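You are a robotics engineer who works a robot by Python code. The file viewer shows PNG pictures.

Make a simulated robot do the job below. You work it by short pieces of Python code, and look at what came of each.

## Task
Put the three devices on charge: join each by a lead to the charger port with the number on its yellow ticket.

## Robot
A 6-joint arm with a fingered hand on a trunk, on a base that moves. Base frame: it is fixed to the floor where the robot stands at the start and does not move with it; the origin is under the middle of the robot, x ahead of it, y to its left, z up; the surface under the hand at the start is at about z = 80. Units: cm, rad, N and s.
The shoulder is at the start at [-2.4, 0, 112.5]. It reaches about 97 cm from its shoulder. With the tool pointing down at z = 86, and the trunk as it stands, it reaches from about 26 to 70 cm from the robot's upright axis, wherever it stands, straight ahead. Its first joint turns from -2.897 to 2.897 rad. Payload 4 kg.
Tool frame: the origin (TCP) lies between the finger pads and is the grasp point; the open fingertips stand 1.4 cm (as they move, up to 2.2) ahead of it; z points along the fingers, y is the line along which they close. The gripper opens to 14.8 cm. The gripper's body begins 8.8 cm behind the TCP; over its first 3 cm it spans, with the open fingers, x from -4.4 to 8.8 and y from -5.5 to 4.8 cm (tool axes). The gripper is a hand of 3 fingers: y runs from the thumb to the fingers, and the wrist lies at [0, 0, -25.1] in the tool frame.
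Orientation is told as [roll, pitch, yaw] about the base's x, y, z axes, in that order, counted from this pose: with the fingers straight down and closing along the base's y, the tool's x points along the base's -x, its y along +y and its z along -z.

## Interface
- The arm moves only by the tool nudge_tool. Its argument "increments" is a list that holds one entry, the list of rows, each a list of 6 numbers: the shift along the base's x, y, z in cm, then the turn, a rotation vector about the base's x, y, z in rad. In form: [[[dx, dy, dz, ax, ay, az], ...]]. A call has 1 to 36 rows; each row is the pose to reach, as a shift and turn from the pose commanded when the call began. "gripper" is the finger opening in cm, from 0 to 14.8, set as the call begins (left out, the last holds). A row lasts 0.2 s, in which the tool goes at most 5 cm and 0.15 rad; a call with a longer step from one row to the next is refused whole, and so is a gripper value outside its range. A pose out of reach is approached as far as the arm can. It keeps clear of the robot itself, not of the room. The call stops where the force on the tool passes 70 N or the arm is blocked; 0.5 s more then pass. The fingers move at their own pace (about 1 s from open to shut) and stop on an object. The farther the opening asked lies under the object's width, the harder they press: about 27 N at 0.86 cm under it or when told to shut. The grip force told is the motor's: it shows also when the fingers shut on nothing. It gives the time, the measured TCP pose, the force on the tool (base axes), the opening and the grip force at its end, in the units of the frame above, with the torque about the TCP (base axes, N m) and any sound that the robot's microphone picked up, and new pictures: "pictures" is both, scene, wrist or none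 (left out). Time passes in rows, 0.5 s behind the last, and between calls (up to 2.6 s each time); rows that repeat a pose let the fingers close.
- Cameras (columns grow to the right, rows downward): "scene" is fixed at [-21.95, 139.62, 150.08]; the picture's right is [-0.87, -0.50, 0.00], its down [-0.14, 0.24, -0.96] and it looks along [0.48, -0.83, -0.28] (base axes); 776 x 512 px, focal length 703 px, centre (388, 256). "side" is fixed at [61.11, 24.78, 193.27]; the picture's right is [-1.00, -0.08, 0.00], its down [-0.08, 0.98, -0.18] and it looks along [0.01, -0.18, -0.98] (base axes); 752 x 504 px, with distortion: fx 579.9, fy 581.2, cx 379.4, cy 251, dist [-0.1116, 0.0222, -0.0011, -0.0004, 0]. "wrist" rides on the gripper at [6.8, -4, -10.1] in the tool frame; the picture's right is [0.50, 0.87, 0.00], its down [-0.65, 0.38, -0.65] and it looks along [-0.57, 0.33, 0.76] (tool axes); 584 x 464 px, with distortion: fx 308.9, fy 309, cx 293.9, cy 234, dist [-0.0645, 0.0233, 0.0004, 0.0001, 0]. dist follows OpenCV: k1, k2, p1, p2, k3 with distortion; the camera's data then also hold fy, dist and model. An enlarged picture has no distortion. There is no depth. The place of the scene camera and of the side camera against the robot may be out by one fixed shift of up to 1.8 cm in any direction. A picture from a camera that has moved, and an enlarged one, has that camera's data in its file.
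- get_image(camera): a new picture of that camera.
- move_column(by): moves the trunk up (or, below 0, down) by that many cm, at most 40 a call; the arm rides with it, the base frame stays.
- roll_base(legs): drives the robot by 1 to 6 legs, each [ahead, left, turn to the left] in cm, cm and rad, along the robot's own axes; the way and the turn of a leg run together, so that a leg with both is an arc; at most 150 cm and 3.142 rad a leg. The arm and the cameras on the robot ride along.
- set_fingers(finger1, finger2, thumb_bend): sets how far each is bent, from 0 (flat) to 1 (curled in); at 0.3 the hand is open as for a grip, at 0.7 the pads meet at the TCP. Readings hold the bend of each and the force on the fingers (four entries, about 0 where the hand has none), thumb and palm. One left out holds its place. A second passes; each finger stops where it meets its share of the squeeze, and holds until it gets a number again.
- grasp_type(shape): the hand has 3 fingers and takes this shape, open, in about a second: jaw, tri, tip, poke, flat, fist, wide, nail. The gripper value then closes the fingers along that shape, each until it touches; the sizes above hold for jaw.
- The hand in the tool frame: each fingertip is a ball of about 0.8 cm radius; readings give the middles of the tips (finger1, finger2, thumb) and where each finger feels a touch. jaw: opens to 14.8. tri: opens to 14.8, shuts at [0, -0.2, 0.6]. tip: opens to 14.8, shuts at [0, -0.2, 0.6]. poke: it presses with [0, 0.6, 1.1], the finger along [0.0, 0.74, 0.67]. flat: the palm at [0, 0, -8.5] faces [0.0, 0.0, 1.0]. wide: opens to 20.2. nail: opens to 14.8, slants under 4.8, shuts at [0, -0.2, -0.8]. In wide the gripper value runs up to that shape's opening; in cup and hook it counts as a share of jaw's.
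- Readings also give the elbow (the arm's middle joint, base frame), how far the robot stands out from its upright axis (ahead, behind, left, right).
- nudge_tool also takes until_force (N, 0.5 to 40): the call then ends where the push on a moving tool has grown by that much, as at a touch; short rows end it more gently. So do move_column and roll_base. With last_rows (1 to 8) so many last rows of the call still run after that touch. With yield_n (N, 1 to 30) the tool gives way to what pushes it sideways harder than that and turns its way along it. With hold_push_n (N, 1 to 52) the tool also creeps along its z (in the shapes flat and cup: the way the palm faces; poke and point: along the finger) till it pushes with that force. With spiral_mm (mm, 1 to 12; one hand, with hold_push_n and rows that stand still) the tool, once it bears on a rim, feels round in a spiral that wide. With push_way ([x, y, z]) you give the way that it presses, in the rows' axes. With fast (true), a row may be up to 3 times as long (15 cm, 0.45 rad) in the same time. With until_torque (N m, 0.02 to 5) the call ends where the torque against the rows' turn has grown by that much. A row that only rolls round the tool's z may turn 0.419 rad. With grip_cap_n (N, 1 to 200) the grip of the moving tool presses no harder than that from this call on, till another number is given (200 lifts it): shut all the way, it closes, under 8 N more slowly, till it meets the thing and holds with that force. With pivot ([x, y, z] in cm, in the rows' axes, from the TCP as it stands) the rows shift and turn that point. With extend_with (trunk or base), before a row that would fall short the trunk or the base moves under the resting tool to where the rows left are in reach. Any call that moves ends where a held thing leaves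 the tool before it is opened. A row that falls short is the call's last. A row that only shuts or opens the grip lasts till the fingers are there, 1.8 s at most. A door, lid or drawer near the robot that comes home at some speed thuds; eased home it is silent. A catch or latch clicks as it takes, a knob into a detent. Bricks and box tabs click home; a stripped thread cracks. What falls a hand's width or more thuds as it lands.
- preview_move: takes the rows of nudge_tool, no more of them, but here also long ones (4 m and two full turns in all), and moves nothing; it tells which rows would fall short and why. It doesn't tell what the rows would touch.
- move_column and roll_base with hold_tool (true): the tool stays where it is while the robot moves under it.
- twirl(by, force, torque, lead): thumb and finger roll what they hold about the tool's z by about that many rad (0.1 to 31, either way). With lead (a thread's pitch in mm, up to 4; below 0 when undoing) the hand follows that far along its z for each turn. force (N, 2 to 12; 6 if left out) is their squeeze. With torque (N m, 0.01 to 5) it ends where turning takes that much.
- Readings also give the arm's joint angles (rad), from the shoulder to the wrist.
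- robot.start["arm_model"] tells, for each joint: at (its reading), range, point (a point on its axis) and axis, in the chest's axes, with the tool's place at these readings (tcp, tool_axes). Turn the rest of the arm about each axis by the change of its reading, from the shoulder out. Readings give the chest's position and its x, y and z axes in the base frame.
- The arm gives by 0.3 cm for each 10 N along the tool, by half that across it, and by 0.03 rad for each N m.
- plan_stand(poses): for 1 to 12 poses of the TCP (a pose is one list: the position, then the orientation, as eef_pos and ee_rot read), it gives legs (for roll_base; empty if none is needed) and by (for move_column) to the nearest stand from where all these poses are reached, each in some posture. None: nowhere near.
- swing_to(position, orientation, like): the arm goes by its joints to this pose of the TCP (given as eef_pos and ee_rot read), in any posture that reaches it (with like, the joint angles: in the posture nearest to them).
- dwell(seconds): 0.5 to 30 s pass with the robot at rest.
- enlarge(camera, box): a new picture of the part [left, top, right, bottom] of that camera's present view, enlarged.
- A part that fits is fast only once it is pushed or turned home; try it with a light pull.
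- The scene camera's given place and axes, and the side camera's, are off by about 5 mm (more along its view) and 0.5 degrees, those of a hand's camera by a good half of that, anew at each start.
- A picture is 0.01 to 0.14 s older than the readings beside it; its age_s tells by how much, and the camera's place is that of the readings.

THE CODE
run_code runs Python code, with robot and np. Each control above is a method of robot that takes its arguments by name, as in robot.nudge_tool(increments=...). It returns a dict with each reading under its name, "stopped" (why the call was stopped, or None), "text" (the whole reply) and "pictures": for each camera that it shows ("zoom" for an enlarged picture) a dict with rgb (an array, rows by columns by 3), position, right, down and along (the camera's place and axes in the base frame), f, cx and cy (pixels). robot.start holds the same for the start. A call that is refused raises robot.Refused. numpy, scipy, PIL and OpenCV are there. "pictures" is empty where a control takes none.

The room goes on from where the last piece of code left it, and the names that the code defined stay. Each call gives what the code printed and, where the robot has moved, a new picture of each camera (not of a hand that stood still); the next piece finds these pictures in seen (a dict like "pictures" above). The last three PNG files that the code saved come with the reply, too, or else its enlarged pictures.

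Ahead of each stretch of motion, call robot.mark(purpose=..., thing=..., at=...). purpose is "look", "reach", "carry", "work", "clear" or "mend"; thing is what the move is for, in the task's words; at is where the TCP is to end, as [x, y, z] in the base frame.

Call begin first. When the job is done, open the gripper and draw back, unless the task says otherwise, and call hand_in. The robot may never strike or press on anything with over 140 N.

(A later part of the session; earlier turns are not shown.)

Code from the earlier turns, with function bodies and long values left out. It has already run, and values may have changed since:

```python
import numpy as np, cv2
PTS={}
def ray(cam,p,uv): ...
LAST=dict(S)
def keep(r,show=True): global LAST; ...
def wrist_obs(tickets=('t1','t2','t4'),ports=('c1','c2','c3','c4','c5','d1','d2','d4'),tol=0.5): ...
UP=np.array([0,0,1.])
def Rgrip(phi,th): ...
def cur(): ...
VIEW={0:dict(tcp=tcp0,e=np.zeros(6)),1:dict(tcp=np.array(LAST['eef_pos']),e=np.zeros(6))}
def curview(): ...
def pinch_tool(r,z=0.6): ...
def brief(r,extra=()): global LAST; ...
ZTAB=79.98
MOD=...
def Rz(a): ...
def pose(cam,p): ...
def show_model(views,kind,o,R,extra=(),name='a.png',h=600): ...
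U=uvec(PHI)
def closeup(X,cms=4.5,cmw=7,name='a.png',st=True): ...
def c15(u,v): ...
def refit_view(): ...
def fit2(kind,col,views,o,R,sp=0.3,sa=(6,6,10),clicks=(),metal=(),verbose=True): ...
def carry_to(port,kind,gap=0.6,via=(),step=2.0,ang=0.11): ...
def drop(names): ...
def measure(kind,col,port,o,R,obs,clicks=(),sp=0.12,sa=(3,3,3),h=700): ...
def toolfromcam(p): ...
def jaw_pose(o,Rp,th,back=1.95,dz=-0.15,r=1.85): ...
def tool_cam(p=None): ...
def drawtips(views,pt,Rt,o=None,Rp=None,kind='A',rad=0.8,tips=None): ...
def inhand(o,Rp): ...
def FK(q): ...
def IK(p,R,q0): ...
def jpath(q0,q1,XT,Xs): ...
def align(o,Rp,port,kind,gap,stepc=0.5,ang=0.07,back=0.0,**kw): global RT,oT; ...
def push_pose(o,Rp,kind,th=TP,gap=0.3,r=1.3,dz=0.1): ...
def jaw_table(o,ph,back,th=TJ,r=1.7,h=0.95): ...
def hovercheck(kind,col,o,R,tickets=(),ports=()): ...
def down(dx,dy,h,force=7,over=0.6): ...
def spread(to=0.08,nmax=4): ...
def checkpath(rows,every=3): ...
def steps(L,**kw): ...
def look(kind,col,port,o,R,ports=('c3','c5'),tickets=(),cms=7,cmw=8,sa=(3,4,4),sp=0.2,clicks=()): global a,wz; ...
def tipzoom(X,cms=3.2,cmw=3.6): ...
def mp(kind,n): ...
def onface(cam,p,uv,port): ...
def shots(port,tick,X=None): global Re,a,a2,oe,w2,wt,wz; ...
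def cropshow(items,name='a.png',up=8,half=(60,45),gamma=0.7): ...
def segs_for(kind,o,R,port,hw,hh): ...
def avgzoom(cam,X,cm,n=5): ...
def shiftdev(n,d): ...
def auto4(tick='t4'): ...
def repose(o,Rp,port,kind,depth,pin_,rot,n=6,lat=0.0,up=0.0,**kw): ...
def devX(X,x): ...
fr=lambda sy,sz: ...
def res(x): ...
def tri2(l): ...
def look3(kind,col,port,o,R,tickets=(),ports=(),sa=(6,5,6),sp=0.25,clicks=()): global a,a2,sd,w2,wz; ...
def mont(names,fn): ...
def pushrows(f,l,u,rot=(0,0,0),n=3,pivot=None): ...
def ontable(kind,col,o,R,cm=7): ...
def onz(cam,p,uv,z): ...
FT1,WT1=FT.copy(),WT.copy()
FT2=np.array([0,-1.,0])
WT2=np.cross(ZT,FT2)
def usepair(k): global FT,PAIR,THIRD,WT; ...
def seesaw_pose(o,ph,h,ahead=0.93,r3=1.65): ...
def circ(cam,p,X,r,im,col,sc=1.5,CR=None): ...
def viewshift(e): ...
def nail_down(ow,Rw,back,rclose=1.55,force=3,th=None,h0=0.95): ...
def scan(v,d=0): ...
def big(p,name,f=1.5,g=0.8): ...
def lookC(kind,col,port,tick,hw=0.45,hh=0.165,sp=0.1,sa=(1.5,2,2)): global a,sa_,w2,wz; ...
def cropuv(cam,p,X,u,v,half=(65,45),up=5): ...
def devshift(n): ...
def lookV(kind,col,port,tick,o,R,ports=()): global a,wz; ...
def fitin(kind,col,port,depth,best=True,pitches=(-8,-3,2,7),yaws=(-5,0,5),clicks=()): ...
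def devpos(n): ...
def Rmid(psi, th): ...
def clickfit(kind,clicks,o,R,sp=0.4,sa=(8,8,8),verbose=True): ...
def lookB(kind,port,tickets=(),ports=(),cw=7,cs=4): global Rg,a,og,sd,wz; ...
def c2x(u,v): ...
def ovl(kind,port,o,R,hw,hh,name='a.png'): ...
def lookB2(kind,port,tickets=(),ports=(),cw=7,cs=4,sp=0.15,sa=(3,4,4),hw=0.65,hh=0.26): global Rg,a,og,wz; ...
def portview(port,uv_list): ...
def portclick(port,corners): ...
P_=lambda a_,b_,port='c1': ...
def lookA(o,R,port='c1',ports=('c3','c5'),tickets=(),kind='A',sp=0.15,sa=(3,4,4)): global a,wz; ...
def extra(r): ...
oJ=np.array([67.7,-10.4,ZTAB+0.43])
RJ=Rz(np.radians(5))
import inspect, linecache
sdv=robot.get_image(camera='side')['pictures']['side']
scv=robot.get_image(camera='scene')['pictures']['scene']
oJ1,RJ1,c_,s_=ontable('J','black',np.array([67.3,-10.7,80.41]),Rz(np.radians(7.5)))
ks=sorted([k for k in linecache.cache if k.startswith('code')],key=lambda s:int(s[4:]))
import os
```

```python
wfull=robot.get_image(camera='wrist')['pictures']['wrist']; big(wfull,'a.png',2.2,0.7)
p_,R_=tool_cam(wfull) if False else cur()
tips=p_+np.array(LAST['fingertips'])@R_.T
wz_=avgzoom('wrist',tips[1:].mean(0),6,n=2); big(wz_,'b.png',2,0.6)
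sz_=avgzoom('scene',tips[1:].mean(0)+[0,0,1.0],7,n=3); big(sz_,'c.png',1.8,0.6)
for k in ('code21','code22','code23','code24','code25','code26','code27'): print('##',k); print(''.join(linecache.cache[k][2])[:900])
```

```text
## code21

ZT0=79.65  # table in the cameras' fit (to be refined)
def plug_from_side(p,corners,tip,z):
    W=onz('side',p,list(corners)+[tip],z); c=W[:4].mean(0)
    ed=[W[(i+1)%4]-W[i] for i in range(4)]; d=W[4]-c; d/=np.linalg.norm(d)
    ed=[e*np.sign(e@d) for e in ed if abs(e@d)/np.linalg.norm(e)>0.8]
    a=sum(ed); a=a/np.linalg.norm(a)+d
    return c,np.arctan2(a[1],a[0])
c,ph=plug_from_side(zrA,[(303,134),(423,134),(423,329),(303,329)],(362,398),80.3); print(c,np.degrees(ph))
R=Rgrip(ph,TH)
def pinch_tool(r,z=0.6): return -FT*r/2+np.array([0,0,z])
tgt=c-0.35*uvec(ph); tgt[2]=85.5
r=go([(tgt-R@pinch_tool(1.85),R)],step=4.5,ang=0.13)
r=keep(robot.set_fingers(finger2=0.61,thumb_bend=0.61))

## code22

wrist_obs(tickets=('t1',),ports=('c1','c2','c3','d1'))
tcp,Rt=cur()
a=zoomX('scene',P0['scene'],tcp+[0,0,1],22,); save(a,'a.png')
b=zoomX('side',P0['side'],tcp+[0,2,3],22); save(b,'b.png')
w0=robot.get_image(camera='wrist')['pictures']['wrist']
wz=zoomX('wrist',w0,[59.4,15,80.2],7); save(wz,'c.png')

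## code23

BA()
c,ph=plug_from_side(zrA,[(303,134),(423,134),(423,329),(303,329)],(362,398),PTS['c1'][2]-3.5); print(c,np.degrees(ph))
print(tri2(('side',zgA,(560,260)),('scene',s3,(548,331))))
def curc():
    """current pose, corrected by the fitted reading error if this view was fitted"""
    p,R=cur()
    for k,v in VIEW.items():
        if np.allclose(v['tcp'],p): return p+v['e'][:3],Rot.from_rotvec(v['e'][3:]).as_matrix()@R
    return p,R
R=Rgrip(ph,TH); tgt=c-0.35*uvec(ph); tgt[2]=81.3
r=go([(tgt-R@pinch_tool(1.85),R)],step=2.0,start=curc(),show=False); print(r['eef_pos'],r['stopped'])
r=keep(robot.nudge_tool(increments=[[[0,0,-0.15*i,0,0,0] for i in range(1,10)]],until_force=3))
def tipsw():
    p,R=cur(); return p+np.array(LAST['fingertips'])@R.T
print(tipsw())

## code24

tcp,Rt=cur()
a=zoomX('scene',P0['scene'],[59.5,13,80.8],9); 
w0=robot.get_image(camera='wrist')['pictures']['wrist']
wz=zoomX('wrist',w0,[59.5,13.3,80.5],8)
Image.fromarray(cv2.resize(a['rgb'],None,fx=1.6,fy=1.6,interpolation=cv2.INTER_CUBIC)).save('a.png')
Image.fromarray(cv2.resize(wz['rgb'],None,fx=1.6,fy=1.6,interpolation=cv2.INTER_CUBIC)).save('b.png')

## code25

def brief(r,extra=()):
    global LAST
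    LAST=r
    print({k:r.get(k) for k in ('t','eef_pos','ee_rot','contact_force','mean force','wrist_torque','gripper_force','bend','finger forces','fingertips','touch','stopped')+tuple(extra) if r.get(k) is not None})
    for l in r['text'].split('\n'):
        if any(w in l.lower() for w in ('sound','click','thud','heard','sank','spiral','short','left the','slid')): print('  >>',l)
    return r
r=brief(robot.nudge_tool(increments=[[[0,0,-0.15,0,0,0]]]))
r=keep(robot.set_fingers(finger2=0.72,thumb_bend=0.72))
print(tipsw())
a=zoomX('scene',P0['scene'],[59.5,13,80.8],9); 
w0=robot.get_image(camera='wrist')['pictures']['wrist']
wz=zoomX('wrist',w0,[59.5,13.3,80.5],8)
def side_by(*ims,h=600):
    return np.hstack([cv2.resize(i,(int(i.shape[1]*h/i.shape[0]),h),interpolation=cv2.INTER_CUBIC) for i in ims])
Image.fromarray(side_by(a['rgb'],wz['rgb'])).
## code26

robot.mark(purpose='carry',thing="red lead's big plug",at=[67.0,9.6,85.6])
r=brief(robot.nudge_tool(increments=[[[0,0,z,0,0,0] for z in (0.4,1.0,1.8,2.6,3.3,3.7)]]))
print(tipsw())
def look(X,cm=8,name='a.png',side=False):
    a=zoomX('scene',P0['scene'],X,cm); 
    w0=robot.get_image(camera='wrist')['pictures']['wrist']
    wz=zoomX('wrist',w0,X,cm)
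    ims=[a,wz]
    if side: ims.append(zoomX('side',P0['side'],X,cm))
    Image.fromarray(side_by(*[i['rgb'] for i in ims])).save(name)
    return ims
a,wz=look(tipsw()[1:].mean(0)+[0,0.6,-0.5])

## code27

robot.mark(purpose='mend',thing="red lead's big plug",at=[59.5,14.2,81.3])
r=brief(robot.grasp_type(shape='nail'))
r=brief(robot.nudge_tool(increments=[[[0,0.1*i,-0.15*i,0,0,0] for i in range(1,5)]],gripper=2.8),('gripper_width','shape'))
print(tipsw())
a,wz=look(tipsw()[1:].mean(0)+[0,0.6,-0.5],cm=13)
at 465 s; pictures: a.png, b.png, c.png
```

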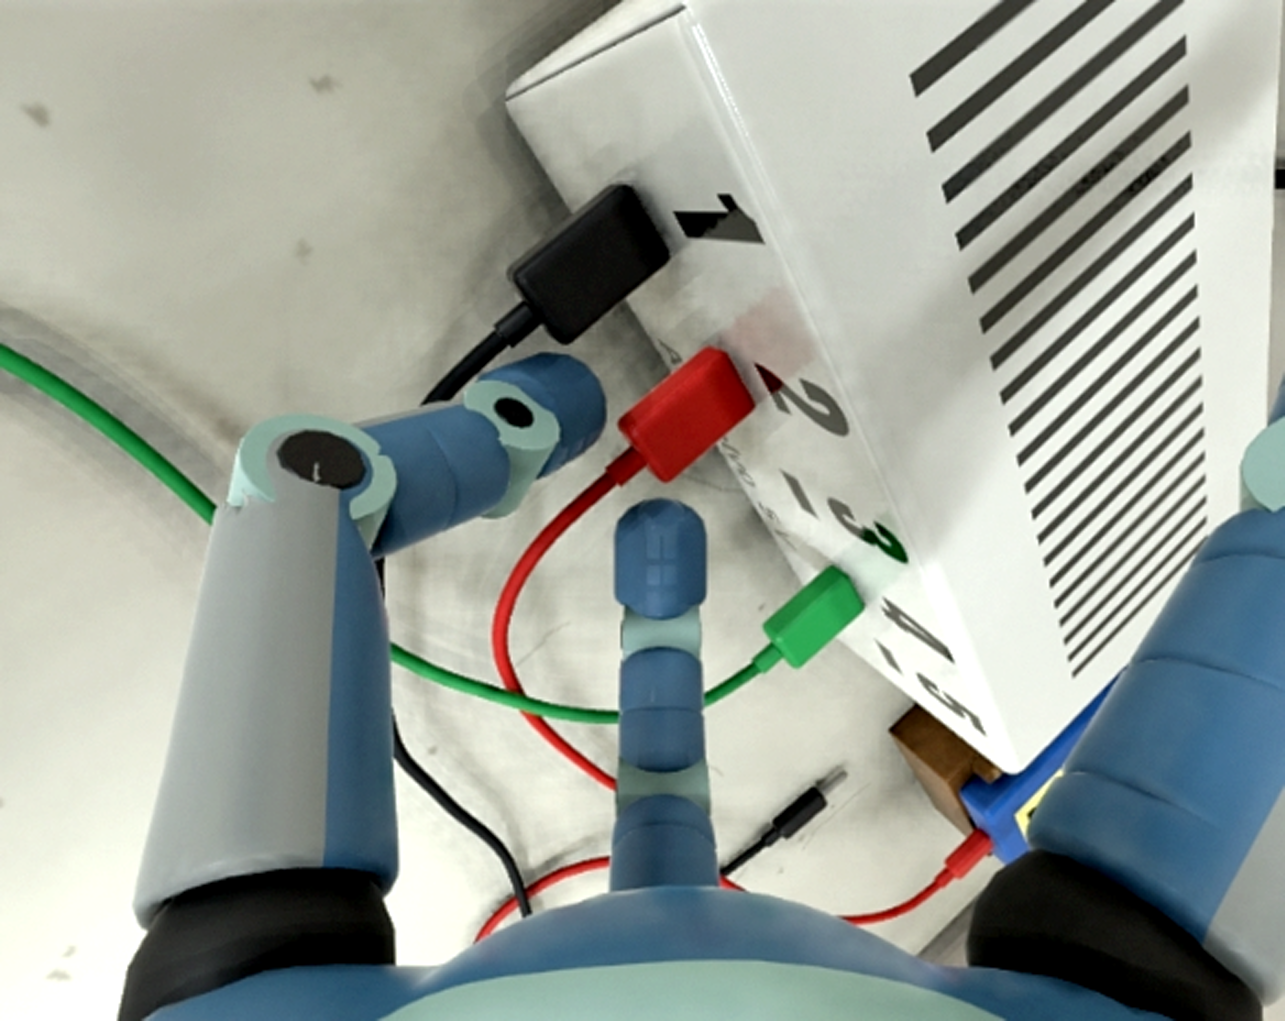

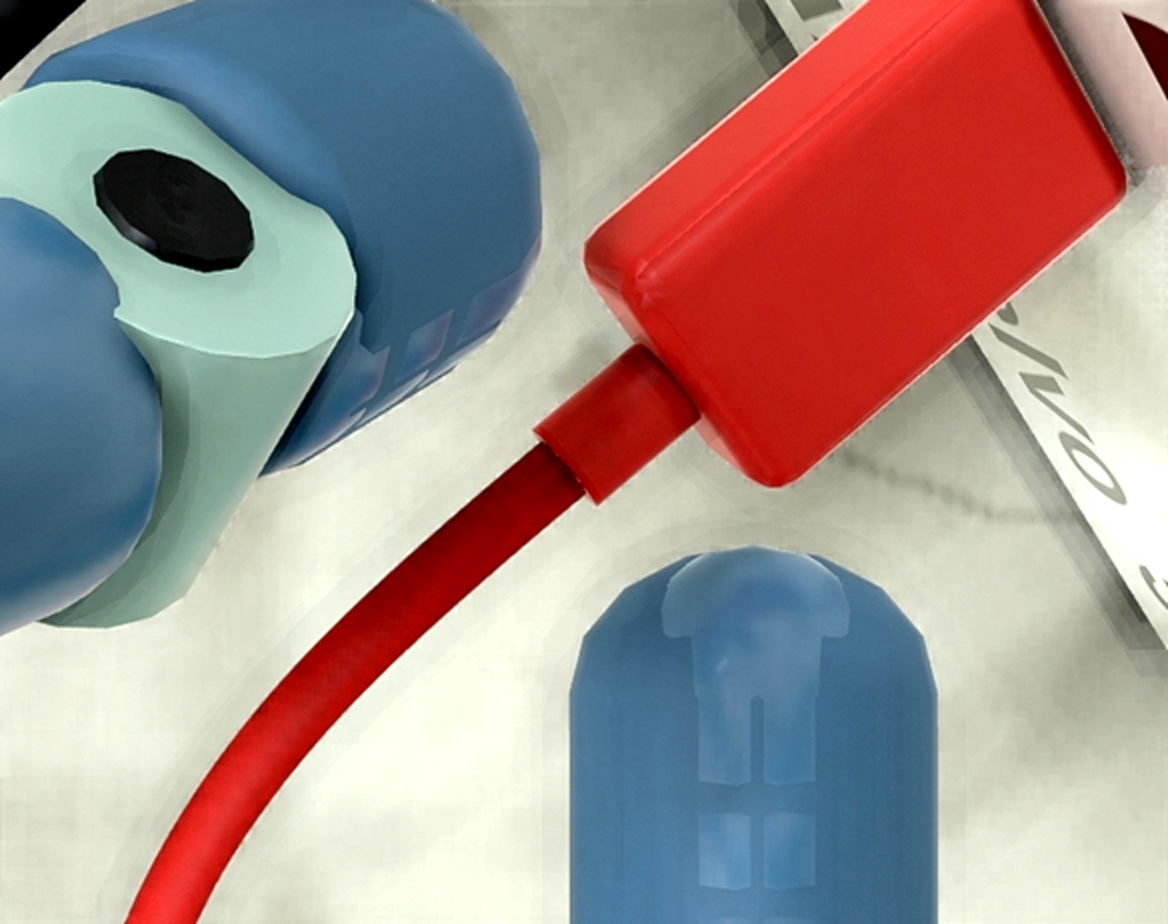

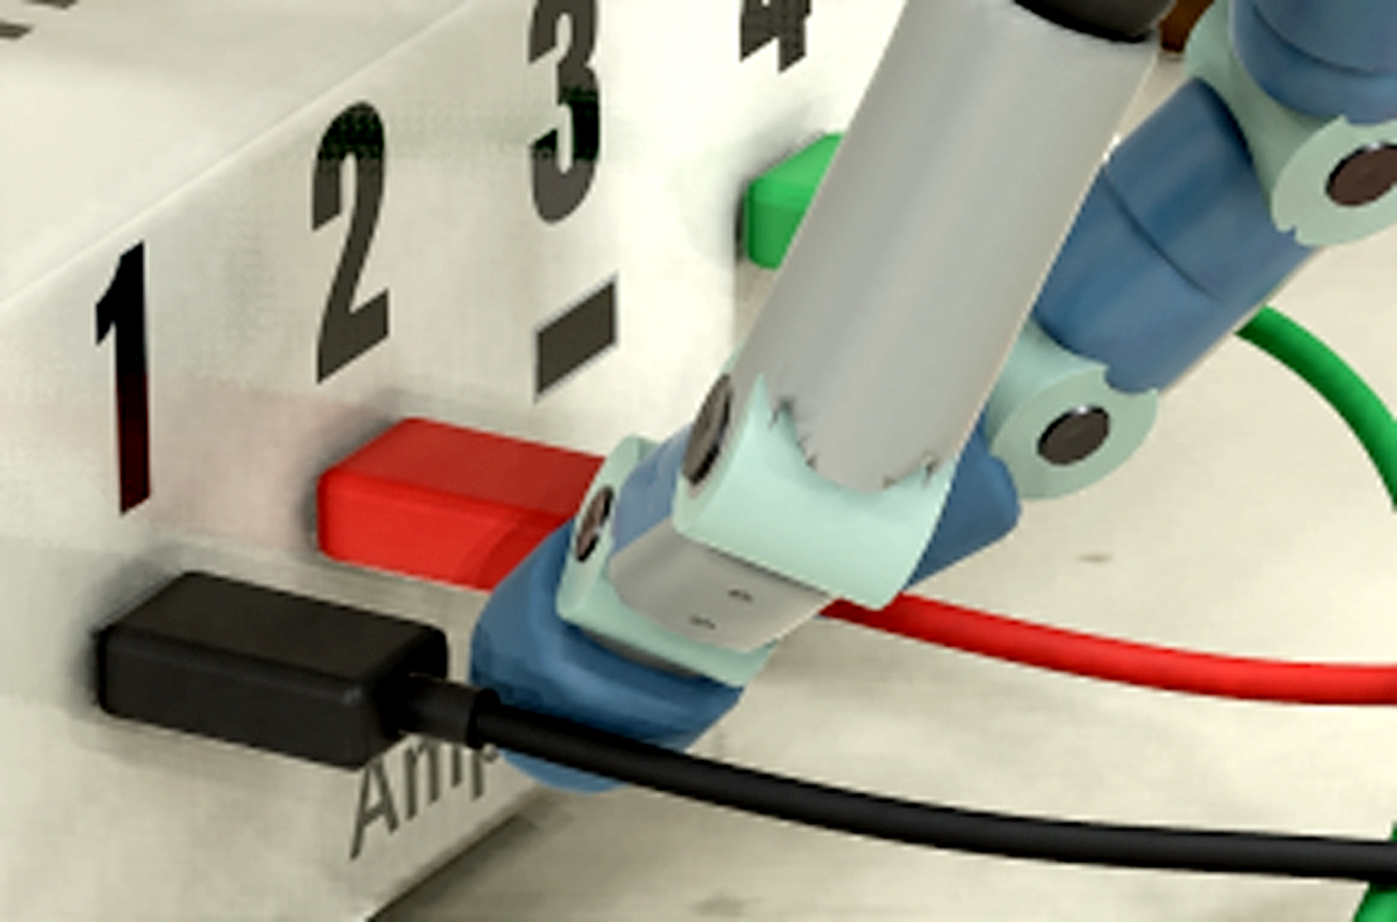

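```python
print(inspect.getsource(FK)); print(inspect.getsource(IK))
print([ (j['range']) for j in robot.start['arm_model']['joints']] if isinstance(robot.start['arm_model'],dict) and 'joints' in robot.start['arm_model'] else robot.start['arm_model'])
usepair('ff')
q0=np.array(LAST['joint angles'])
for th in (20,26):
  for dy in (0,12,18,24,30):
    out=[]
    for X,ph in ((np.array([65.9,-10.85,80.9]),np.radians(-0.5)),(PTS['d1']-1.8*U+[0,0,0.5],np.radians(4.3))):
        R=Rgrip(ph,np.radians(th)); p=X-R@pinch_tool(1.4,-0.6)-[0,dy,0]
        q=q0.copy(); q[6]=2.9
        for it in range(3): q=IK(p,R,q)
        out.append(np.round(q,2).tolist())
    print(th,dy,out)
usepair('t')
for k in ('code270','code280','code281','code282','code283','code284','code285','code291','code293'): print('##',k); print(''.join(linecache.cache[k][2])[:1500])
```

```text
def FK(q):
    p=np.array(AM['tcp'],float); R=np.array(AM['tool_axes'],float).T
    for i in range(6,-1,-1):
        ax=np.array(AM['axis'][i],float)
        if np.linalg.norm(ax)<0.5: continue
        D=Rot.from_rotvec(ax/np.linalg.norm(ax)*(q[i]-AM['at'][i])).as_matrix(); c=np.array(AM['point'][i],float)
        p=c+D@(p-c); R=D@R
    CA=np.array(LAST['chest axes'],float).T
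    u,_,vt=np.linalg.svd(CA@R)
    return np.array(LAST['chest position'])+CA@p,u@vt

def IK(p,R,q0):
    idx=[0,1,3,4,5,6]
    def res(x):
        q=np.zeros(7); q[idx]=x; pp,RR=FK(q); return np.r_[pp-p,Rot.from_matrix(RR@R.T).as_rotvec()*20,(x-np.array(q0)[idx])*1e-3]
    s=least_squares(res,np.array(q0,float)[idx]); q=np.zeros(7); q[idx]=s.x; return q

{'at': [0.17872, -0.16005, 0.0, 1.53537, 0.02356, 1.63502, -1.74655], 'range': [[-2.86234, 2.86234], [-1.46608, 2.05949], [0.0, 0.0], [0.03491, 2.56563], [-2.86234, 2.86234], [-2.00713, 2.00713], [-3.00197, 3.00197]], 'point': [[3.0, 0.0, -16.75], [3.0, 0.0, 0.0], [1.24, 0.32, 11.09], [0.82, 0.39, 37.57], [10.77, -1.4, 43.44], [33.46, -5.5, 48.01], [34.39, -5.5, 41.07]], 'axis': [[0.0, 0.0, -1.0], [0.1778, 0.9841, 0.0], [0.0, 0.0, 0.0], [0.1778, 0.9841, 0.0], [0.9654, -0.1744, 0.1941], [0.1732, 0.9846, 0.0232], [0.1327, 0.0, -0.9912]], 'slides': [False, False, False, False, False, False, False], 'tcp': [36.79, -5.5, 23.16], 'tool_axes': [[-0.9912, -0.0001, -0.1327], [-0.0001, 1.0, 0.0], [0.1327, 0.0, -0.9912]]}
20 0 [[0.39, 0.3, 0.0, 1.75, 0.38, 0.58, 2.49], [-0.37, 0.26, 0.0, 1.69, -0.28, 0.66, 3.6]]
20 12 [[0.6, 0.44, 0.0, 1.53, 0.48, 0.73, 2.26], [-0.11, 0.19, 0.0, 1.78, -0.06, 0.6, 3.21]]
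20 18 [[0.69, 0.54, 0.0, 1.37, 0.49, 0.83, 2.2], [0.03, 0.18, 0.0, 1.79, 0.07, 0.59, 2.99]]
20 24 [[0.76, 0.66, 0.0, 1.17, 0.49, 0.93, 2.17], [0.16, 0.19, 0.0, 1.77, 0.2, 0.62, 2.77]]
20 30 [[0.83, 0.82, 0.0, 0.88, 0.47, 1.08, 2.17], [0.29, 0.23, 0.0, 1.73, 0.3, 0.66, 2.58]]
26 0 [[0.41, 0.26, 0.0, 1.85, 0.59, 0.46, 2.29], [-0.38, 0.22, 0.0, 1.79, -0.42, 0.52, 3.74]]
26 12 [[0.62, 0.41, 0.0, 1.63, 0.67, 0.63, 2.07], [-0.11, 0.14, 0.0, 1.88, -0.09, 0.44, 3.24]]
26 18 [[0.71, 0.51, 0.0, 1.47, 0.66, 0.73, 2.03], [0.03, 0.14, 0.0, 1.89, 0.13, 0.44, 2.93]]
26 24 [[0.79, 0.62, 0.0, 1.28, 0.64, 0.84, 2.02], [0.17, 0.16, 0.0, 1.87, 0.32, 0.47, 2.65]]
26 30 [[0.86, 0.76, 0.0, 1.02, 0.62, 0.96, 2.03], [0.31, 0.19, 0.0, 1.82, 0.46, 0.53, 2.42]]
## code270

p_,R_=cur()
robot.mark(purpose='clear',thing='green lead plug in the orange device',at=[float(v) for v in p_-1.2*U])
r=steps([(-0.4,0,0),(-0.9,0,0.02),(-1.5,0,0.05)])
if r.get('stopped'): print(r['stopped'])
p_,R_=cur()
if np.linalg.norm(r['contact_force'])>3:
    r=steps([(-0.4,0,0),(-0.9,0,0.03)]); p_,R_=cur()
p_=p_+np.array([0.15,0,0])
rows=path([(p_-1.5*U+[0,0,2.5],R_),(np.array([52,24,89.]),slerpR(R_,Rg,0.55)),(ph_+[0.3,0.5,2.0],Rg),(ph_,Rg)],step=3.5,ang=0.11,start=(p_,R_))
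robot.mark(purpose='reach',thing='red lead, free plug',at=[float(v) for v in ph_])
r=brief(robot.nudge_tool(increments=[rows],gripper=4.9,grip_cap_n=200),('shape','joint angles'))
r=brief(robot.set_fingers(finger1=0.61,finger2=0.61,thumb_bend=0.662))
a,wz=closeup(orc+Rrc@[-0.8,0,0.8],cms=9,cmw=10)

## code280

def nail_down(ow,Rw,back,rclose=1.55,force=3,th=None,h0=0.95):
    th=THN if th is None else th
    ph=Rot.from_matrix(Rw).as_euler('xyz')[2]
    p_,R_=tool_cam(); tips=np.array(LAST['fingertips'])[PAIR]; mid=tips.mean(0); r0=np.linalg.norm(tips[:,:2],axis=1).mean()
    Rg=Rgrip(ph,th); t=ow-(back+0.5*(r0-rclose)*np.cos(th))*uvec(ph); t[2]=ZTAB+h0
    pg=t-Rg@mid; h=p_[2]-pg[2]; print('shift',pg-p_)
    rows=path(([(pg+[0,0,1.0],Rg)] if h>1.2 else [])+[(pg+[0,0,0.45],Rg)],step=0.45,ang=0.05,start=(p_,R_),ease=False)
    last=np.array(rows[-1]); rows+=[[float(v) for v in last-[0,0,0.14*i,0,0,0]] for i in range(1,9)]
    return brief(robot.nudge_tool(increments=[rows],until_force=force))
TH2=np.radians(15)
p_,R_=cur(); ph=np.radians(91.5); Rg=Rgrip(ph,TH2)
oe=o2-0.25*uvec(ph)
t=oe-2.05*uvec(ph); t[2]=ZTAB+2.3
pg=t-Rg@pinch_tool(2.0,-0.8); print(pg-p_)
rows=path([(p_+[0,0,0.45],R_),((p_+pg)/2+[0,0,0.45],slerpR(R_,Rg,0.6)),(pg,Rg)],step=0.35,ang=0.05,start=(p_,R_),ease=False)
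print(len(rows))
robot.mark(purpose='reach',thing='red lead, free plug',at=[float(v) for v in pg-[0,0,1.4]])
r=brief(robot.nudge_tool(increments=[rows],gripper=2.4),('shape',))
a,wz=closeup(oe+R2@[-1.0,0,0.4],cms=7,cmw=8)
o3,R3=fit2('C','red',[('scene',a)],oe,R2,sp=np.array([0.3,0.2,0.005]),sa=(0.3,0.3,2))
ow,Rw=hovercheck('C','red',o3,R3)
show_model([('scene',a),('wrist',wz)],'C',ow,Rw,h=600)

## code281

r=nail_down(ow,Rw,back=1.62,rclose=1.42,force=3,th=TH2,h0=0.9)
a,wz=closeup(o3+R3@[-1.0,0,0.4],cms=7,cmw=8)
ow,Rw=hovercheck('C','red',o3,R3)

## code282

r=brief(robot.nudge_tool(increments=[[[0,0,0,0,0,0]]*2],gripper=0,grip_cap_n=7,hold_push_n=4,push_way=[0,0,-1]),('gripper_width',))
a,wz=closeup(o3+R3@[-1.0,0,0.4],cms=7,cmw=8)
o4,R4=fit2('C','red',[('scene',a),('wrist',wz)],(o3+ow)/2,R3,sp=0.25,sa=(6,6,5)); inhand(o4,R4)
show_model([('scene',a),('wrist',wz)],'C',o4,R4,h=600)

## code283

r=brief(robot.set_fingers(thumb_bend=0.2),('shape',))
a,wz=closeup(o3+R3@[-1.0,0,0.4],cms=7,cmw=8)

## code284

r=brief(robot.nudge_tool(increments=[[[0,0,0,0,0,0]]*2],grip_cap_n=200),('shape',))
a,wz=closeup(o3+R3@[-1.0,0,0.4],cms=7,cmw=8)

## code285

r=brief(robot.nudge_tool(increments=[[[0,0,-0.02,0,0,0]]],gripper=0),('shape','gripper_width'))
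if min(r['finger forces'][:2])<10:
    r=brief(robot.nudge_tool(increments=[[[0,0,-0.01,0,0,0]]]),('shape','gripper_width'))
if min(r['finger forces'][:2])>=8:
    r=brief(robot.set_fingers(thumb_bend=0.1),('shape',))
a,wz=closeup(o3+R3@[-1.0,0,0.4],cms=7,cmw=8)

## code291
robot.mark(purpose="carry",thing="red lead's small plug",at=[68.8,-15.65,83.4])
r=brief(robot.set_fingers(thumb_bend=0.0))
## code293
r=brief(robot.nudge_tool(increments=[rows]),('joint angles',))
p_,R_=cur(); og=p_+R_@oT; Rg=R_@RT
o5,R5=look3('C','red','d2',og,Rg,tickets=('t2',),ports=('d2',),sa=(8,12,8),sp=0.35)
at 465 s; pictures: none, as the robot has not moved
```

```python
z1=robot.enlarge(camera='side',box=[450,150,752,504])['pictures']['zoom']; big(z1,'a.png',1.8,0.55)
z2=robot.enlarge(camera='scene',box=[330,280,776,512])['pictures']['zoom']; big(z2,'b.png',1.8,0.5)
print(robot.start['text'] if 'text' in robot.start else '')
print(onz('side',sdv,[(910/1.8,154/1.8),(932/1.8,826/1.8),(932/1.8,841/1.8)],ZTAB))
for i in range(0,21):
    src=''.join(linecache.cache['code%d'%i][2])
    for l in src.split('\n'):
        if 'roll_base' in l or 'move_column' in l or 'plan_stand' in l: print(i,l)
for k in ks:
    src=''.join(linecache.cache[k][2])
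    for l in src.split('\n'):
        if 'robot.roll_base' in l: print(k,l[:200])
```

```text
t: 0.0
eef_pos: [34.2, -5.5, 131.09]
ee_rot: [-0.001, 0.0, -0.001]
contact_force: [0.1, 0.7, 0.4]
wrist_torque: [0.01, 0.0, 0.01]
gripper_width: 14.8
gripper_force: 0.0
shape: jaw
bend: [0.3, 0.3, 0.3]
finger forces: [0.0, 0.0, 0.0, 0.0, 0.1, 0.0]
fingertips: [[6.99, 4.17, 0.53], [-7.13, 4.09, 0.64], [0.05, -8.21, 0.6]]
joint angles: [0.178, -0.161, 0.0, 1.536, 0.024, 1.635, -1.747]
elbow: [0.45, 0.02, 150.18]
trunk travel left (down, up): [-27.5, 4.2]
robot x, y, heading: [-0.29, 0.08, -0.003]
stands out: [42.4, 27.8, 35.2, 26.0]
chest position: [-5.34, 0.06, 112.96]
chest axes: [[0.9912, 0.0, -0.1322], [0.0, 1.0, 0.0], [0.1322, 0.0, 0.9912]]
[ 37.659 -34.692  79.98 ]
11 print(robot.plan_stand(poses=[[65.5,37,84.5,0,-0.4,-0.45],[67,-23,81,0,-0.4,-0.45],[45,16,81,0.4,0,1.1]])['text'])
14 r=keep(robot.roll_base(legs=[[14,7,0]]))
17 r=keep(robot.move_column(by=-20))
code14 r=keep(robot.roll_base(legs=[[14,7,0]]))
at 465 s; pictures: a.png, b.png
```

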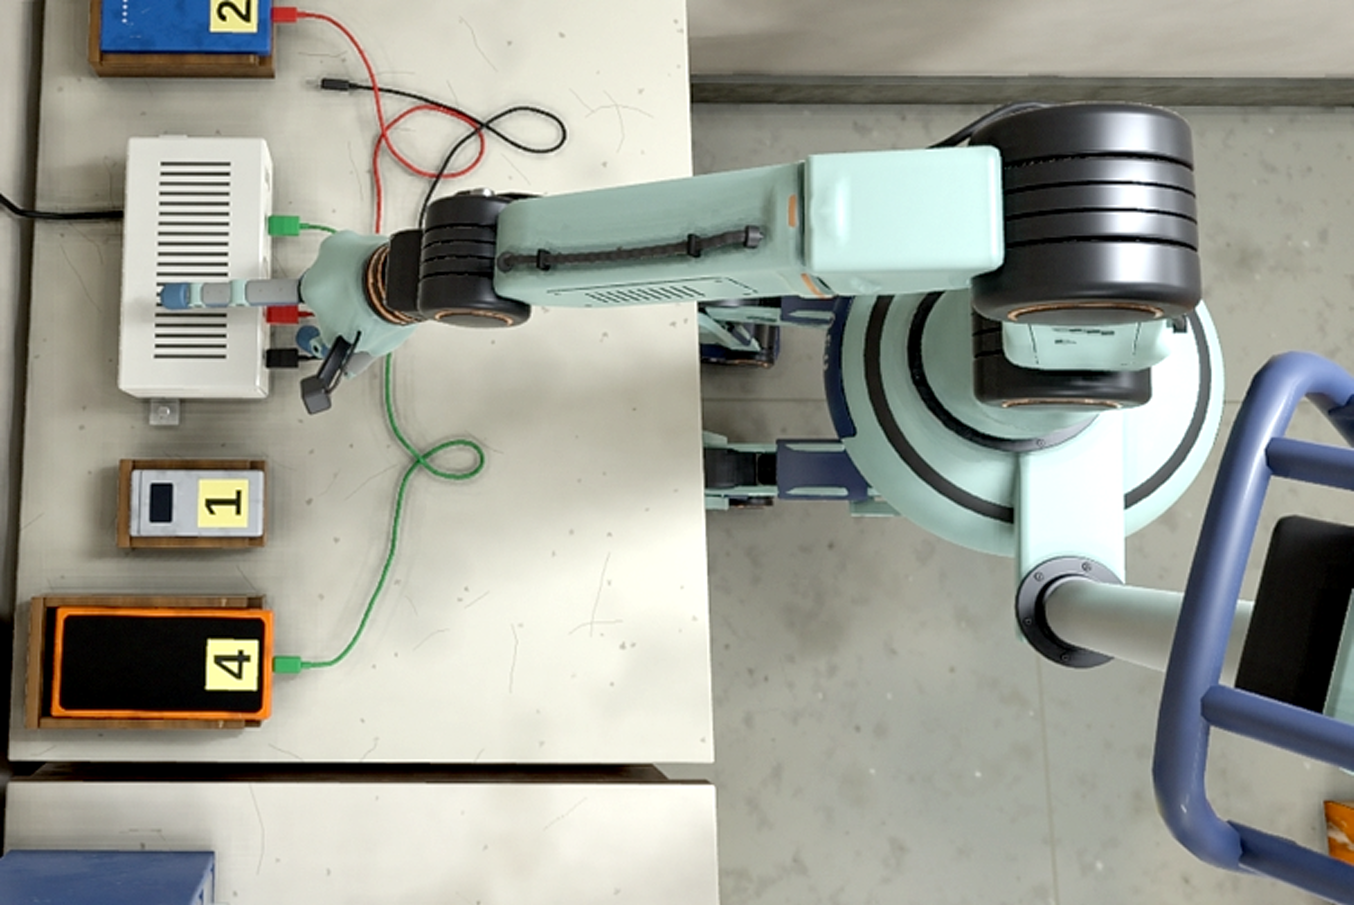

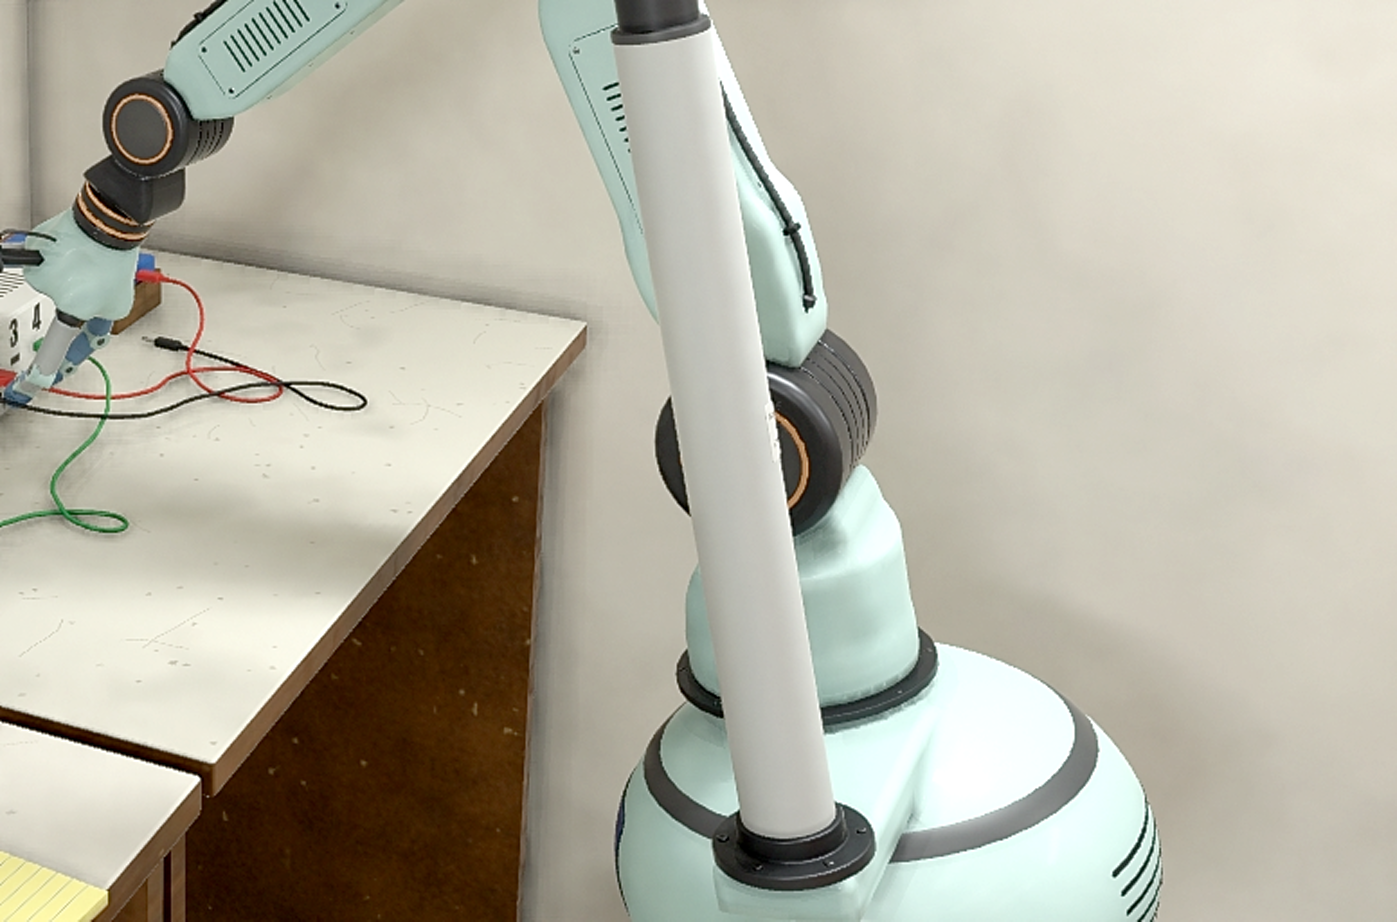

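```python
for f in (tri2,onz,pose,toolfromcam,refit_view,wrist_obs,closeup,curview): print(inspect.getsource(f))
print('mast bracket',tri2(('side',z1,(1070/1.8,612/1.8)),('scene',z2,(793/1.8,848/1.8))))
for z in (10,30,45,55):
    print(z,'left leg',np.round(onz('side',z1,[(706/1.8,432/1.8),(706/1.8,508/1.8),(780/1.8,500/1.8),(870/1.8,515/1.8)],z),1).tolist())
print('table corner',onz('side',z1,[(714/1.8,762/1.8),(716/1.8,786/1.8),(690/1.8,5/1.8)],ZTAB))
for z in (60,70,78): print(z,'panel',np.round(onz('side',z1,[(655/1.8,767/1.8),(668/1.8,780/1.8)],z),1).tolist())
for z in (65,75): print(z,'body',np.round(onz('side',z1,[(826/1.8,365/1.8),(1222/1.8,385/1.8),(1010/1.8,555/1.8)],z),1).tolist())
```

```text
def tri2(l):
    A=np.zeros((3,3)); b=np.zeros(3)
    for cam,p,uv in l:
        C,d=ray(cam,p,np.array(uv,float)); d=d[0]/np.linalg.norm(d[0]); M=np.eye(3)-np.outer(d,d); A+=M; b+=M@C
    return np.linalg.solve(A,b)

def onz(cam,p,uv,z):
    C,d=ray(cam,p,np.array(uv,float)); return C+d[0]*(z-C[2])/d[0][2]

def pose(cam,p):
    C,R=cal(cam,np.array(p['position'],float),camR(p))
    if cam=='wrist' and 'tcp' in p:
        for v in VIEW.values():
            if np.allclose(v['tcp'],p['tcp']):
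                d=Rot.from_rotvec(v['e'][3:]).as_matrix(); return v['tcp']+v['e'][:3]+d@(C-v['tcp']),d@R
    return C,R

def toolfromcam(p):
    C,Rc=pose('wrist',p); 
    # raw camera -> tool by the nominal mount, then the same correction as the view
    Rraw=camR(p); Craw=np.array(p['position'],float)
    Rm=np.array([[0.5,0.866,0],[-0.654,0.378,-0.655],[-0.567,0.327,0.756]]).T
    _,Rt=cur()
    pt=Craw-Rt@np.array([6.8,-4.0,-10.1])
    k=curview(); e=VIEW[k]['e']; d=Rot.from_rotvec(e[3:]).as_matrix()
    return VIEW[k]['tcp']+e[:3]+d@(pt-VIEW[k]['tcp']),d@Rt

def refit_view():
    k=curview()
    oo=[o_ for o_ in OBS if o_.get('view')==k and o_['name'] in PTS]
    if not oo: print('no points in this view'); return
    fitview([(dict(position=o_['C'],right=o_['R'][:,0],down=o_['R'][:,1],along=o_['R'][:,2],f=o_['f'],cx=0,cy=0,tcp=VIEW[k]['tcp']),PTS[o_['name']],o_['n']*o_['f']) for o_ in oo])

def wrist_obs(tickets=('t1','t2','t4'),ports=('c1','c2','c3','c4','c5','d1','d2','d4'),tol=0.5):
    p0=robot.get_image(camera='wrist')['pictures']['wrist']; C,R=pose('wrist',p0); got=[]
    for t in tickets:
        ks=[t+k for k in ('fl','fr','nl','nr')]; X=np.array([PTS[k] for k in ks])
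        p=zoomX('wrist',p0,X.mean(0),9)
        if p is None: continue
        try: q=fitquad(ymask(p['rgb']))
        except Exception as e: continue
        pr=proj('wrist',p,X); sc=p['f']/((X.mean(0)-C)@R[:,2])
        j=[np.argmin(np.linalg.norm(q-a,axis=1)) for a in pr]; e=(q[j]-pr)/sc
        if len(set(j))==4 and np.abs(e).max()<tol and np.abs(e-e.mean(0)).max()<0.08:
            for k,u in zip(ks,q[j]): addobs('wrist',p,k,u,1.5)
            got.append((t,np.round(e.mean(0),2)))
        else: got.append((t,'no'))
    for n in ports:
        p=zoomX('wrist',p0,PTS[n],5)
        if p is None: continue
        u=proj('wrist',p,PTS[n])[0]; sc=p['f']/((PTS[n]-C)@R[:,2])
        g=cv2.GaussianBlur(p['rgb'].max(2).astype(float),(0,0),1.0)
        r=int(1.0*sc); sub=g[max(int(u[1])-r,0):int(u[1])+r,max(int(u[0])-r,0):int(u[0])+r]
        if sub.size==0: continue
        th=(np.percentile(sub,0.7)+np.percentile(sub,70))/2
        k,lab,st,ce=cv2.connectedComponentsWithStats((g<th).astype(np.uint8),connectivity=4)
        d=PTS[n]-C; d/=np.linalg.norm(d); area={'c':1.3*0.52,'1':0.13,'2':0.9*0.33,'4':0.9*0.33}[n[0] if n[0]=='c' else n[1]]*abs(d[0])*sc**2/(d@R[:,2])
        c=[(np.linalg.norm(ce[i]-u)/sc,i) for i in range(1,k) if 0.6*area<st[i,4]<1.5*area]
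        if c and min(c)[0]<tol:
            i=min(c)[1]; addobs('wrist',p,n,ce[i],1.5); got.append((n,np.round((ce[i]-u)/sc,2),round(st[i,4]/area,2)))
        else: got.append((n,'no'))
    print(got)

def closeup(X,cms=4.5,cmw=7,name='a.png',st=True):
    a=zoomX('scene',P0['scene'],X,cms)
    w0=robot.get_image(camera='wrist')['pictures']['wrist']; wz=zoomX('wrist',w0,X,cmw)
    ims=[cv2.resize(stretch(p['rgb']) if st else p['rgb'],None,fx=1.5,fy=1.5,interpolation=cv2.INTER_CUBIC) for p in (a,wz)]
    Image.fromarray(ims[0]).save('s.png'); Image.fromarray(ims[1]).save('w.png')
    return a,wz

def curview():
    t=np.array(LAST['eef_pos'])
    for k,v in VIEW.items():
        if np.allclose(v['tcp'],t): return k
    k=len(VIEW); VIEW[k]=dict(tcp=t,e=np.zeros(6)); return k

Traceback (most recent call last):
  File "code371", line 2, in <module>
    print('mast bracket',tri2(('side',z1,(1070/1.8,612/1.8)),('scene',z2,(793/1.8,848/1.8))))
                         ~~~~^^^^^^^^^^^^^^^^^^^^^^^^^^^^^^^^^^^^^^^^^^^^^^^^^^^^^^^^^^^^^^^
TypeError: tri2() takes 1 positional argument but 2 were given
at 465 s; pictures: none, as the robot has not moved
```

```python
print('mast bracket',tri2([('side',z1,(1070/1.8,612/1.8)),('scene',z2,(793/1.8,848/1.8))]))
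for z in (10,30,45,55):
    print(z,'left leg',np.round([onz('side',z1,uv,z) for uv in [(706/1.8,432/1.8),(706/1.8,508/1.8),(780/1.8,500/1.8),(870/1.8,515/1.8)]],1).tolist())
print('table corner',np.round([onz('side',z1,uv,ZTAB) for uv in [(714/1.8,762/1.8),(716/1.8,786/1.8),(690/1.8,5/1.8)]],1).tolist())
for z in (60,70,78): print(z,'panel',np.round([onz('side',z1,uv,z) for uv in [(655/1.8,767/1.8),(668/1.8,780/1.8)]],1).tolist())
for z in (65,75): print(z,'body',np.round([onz('side',z1,uv,z) for uv in [(826/1.8,365/1.8),(1222/1.8,385/1.8),(1010/1.8,555/1.8)]],1).tolist())
print([np.round(VIEW[k]['e'],3).tolist() for k in list(VIEW)[-12:]])
```

```text
mast bracket [ 2.276 28.059 76.586]
10 left leg [[17.2, 11.0, 10.0], [16.8, 20.8, 10.0], [7.2, 19.0, 10.0], [-4.5, 20.0, 10.0]]
30 left leg [[21.9, 12.4, 30.0], [21.6, 21.2, 30.0], [13.0, 19.6, 30.0], [2.5, 20.5, 30.0]]
45 left leg [[25.4, 13.5, 45.0], [25.1, 21.5, 45.0], [17.3, 20.0, 45.0], [7.8, 20.8, 45.0]]
55 left leg [[27.8, 14.2, 55.0], [27.5, 21.7, 55.0], [20.2, 20.3, 55.0], [11.4, 21.1, 55.0]]
table corner [[32.1, 41.7, 80.0], [31.9, 43.4, 80.0], [36.3, -20.5, 80.0]]
60 panel [[32.5, 45.6, 60.0], [31.3, 46.6, 60.0]]
70 panel [[34.6, 44.0, 70.0], [33.5, 44.9, 70.0]]
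78 panel [[36.3, 42.7, 78.0], [35.2, 43.6, 78.0]]
65 body [[19.2, 7.8, 65.0], [-17.6, 6.8, 65.0], [2.1, 23.9, 65.0]]
75 body [[22.4, 9.1, 75.0], [-11.6, 8.2, 75.0], [6.6, 23.9, 75.0]]
[[0.012, 0.044, 0.092, -0.001, -0.0, -0.0], [0.146, 0.036, 0.07, 0.0, -0.0, -0.0], [0.193, 0.065, -0.023, 0.001, 0.0, 0.001], [0.09, 0.069, 0.02, -0.0, -0.0, 0.0], [0.15, 0.045, 0.109, -0.001, -0.0, 0.0], [0.112, 0.062, 0.048, -0.001, -0.0, 0.0], [-0.006, 0.002, 0.03, -0.0, -0.0, -0.001], [0.224, -0.007, 0.074, 0.0, -0.0, 0.0], [0.125, 0.022, -0.011, 0.0, -0.0, 0.0], [0.201, -0.02, 0.014, 0.001, -0.0, 0.001], [0.216, 0.112, -0.028, 0.0, -0.0, 0.0], [0.074, -0.056, 0.003, 0.0, 0.0, 0.0]]
at 465 s; pictures: none, as the robot has not moved
```

```python
usepair('ff')
B0=np.array([13.65,6.56,0])
oJ=np.array([67.50,-10.86,80.41]); RJ=Rz(np.radians(-0.5))
for th in (22,26):
  for B1,h in (((12.5,26,0),-15),((12.5,28.5,0),-15),((12.5,28.5,0),-25),((14,29,0),-30)):
    out=[]; Rh=Rz(np.radians(-h))
    for X,ph in ((oJ+[-1.7,0,0.5],np.radians(-0.5)),(np.array([60,8,88]),np.radians(4.3)),(PTS['d1']-3.2*U+[0,0,0.5],np.radians(4.3)),(PTS['d1']-1.8*U+[0,0,0.5],np.radians(9.3))):
        R=Rgrip(ph,np.radians(th)); p=X-R@pinch_tool(1.4,-0.6)
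        p=Rh@(p-np.array(B1))+B0; R=Rh@R
        q=q0.copy(); q[6]=2.5
        for it in range(3): q=IK(p,R,q)
        out.append(np.round(q[[0,1,3,4,5,6]],2).tolist())
    print(th,B1,h,out)
usepair('t')
```

```text
22 (12.5, 26, 0) -15 [[0.44, 0.55, 1.31, 0.46, 0.82, 2.19], [0.21, 0.09, 1.84, 0.38, 0.69, 2.35], [-0.21, 0.16, 1.84, 0.01, 0.54, 2.99], [-0.2, 0.2, 1.78, 0.09, 0.57, 2.83]]
22 (12.5, 28.5, 0) -15 [[0.47, 0.6, 1.22, 0.46, 0.87, 2.18], [0.26, 0.12, 1.8, 0.41, 0.72, 2.28], [-0.15, 0.16, 1.83, 0.08, 0.55, 2.88], [-0.14, 0.2, 1.77, 0.14, 0.58, 2.74]]
22 (12.5, 28.5, 0) -25 [[0.3, 0.59, 1.22, 0.42, 0.86, 2.2], [0.07, 0.11, 1.8, 0.35, 0.71, 2.32], [-0.33, 0.17, 1.84, 0.0, 0.54, 2.94], [-0.32, 0.2, 1.78, 0.07, 0.57, 2.79]]
22 (14, 29, 0) -30 [[0.23, 0.56, 1.26, 0.41, 0.85, 2.17], [0.01, 0.08, 1.84, 0.34, 0.7, 2.3], [-0.41, 0.14, 1.89, -0.02, 0.52, 2.93], [-0.4, 0.17, 1.84, 0.06, 0.55, 2.78]]
26 (12.5, 26, 0) -15 [[0.46, 0.53, 1.38, 0.58, 0.75, 2.09], [0.23, 0.07, 1.9, 0.5, 0.62, 2.23], [-0.2, 0.14, 1.9, 0.05, 0.43, 2.95], [-0.19, 0.17, 1.85, 0.15, 0.47, 2.77]]
26 (12.5, 28.5, 0) -15 [[0.49, 0.57, 1.29, 0.57, 0.8, 2.08], [0.28, 0.1, 1.86, 0.53, 0.65, 2.17], [-0.14, 0.14, 1.89, 0.14, 0.44, 2.82], [-0.13, 0.17, 1.84, 0.23, 0.48, 2.66]]
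26 (12.5, 28.5, 0) -25 [[0.31, 0.56, 1.29, 0.52, 0.79, 2.1], [0.1, 0.09, 1.86, 0.47, 0.64, 2.2], [-0.33, 0.14, 1.9, 0.05, 0.44, 2.89], [-0.31, 0.18, 1.84, 0.14, 0.47, 2.71]]
26 (14, 29, 0) -30 [[0.25, 0.54, 1.33, 0.52, 0.78, 2.06], [0.03, 0.06, 1.89, 0.47, 0.63, 2.17], [-0.4, 0.11, 1.95, 0.03, 0.42, 2.88], [-0.39, 0.15, 1.9, 0.13, 0.46, 2.7]]
at 465 s; pictures: none, as the robot has not moved
```

```python
p_,R_=cur()
robot.mark(purpose="clear",thing="red lead's large plug",at=[float(x) for x in p_+5.0*UP-1.2*U])
r=steps([(-0.03,0,0.5),(-0.1,0,1.5),(-0.3,0,2.8),(-0.7,0,4.0),(-1.05,0,4.75),(-1.2,0,5.0)]); extra(r)
C_,d_=ray('scene',z2,np.array([[172/1.8,880/1.8],[186/1.8,880/1.8],[150/1.8,900/1.8],[163/1.8,900/1.8]]))
for x in (34,36): print(x,np.round([C_+d*(x-C_[0])/d[0] for d in d_],1).tolist())
```

```text
{'t': 466.1, 'eef_pos': [66.33, 8.99, 90.08], 'ee_rot': [0.28, 0.449, -2.476], 'contact_force': [0.0, -0.6, 0.4], 'wrist_torque': [0.02, 0.01, 0.02], 'gripper_force': 0.0, 'bend': [0.03, 0.64, 0.63], 'finger forces': [0.1, 0.0, 0.0, 0.1, 0.0, 0.0], 'fingertips': [[9.72, 5.6, -1.28], [-1.74, 0.94, 0.55], [-0.02, -2.01, 0.67]]}
OTHER: []
34 [[34.0, 43.1, 72.3], [34.0, 41.5, 71.3], [34.0, 45.6, 72.5], [34.0, 44.2, 71.6]]
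36 [[36.0, 39.7, 69.5], [36.0, 38.0, 68.5], [36.0, 42.3, 69.7], [36.0, 40.8, 68.7]]
at 466 s; pictures: scene, wrist, side
```

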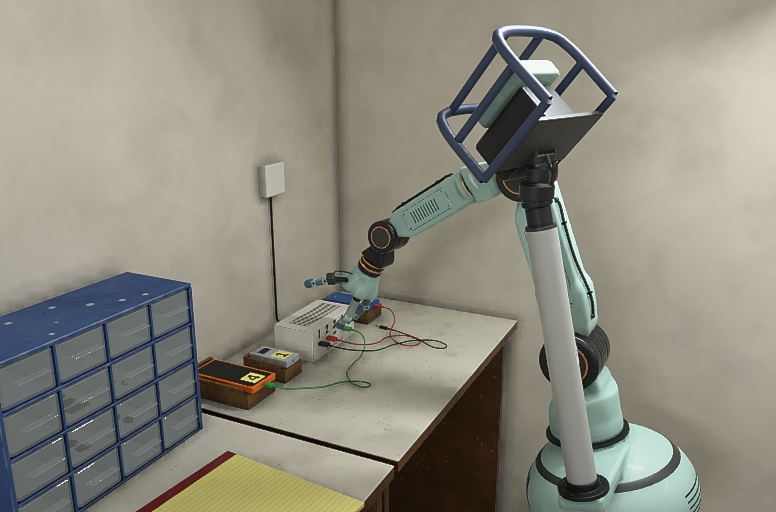

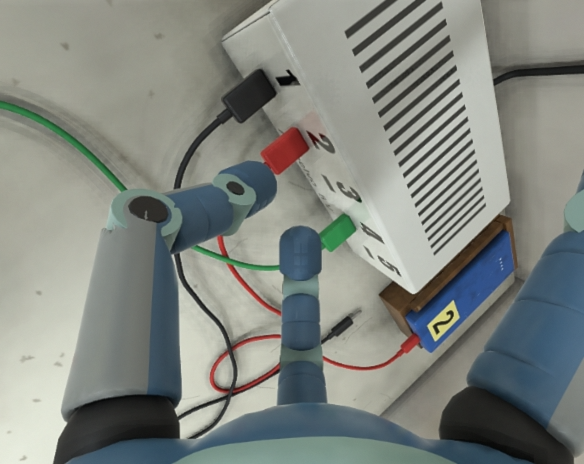

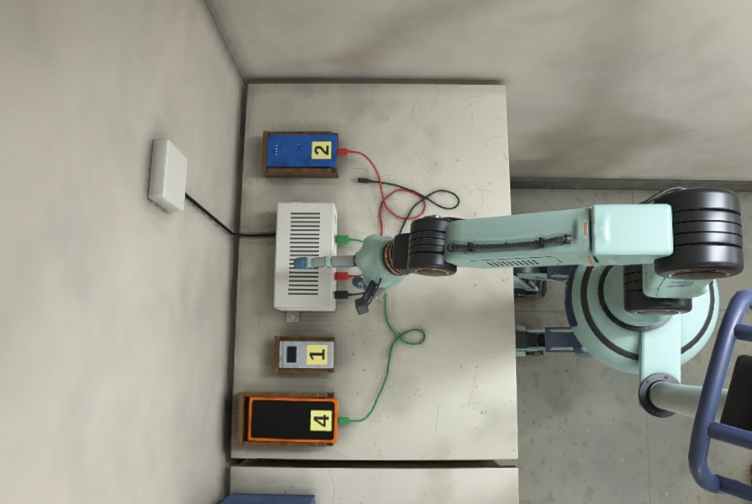

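```python
usepair('ff')
B1=(9,33,0); h=-33; Rh=Rz(np.radians(-h)); out=[]
for X,ph in ((oJ+[-1.7,0,0.5],np.radians(-0.5)),(np.array([60,8,88]),np.radians(4.3)),(PTS['d1']-3.2*U+[0,0,0.5],np.radians(4.3)),(PTS['d1']-1.8*U+[0,0,0.5],np.radians(-1))):
    R=Rgrip(ph,np.radians(26)); p=X-R@pinch_tool(1.4,-0.6)
    p=Rh@(p-np.array(B1))+B0; R=Rh@R
    q=q0.copy(); q[6]=2.5
    for it in range(3): q=IK(p,R,q)
    out.append(np.round(q[[0,1,3,4,5,6]],2).tolist())
print(out)
th_=np.radians(h); A_=np.array([[np.sin(th_)/th_,-(1-np.cos(th_))/th_],[(1-np.cos(th_))/th_,np.sin(th_)/th_]])
al=np.linalg.solve(A_,np.array(B1[:2])-B0[:2]); print(al)
if out[2][-1]<2.82:
    p_,R_=cur(); pe=np.array(B1)+Rz(th_)@(p_-B0)
    robot.mark(purpose="reach",thing="black lead's round plug",at=[float(x) for x in pe])
    r=brief(robot.roll_base(legs=[[float(al[0]),float(al[1]),float(th_)]]),('robot x, y, heading','joint angles','chest position')); extra(r)
```

```text
[[0.19, 0.74, 0.93, 0.43, 0.94, 2.2], [-0.01, 0.21, 1.66, 0.42, 0.71, 2.22], [-0.38, 0.24, 1.75, 0.09, 0.51, 2.77], [-0.41, 0.27, 1.71, -0.02, 0.51, 2.98]]
[-12.135  24.366]
{'t': 469.1, 'eef_pos': [54.54, 6.81, 90.11], 'ee_rot': [0.282, 0.45, -3.048], 'contact_force': [0.4, 0.3, -0.4], 'wrist_torque': [0.01, 0.01, -0.04], 'gripper_force': 0.0, 'bend': [0.03, 0.64, 0.63], 'finger forces': [0.1, 0.0, 0.0, 0.1, 0.0, 0.0], 'fingertips': [[9.72, 5.6, -1.28], [-1.74, 0.94, 0.55], [-0.02, -2.01, 0.67]], 'robot x, y, heading': [9.27, 33.52, -0.574], 'joint angles': [-0.028, -0.002, 0.0, 1.939, 0.052, 0.45, 0.953], 'chest position': [4.44, 36.73, 92.91]}
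OTHER: []
at 469 s; pictures: scene, wrist, side
```

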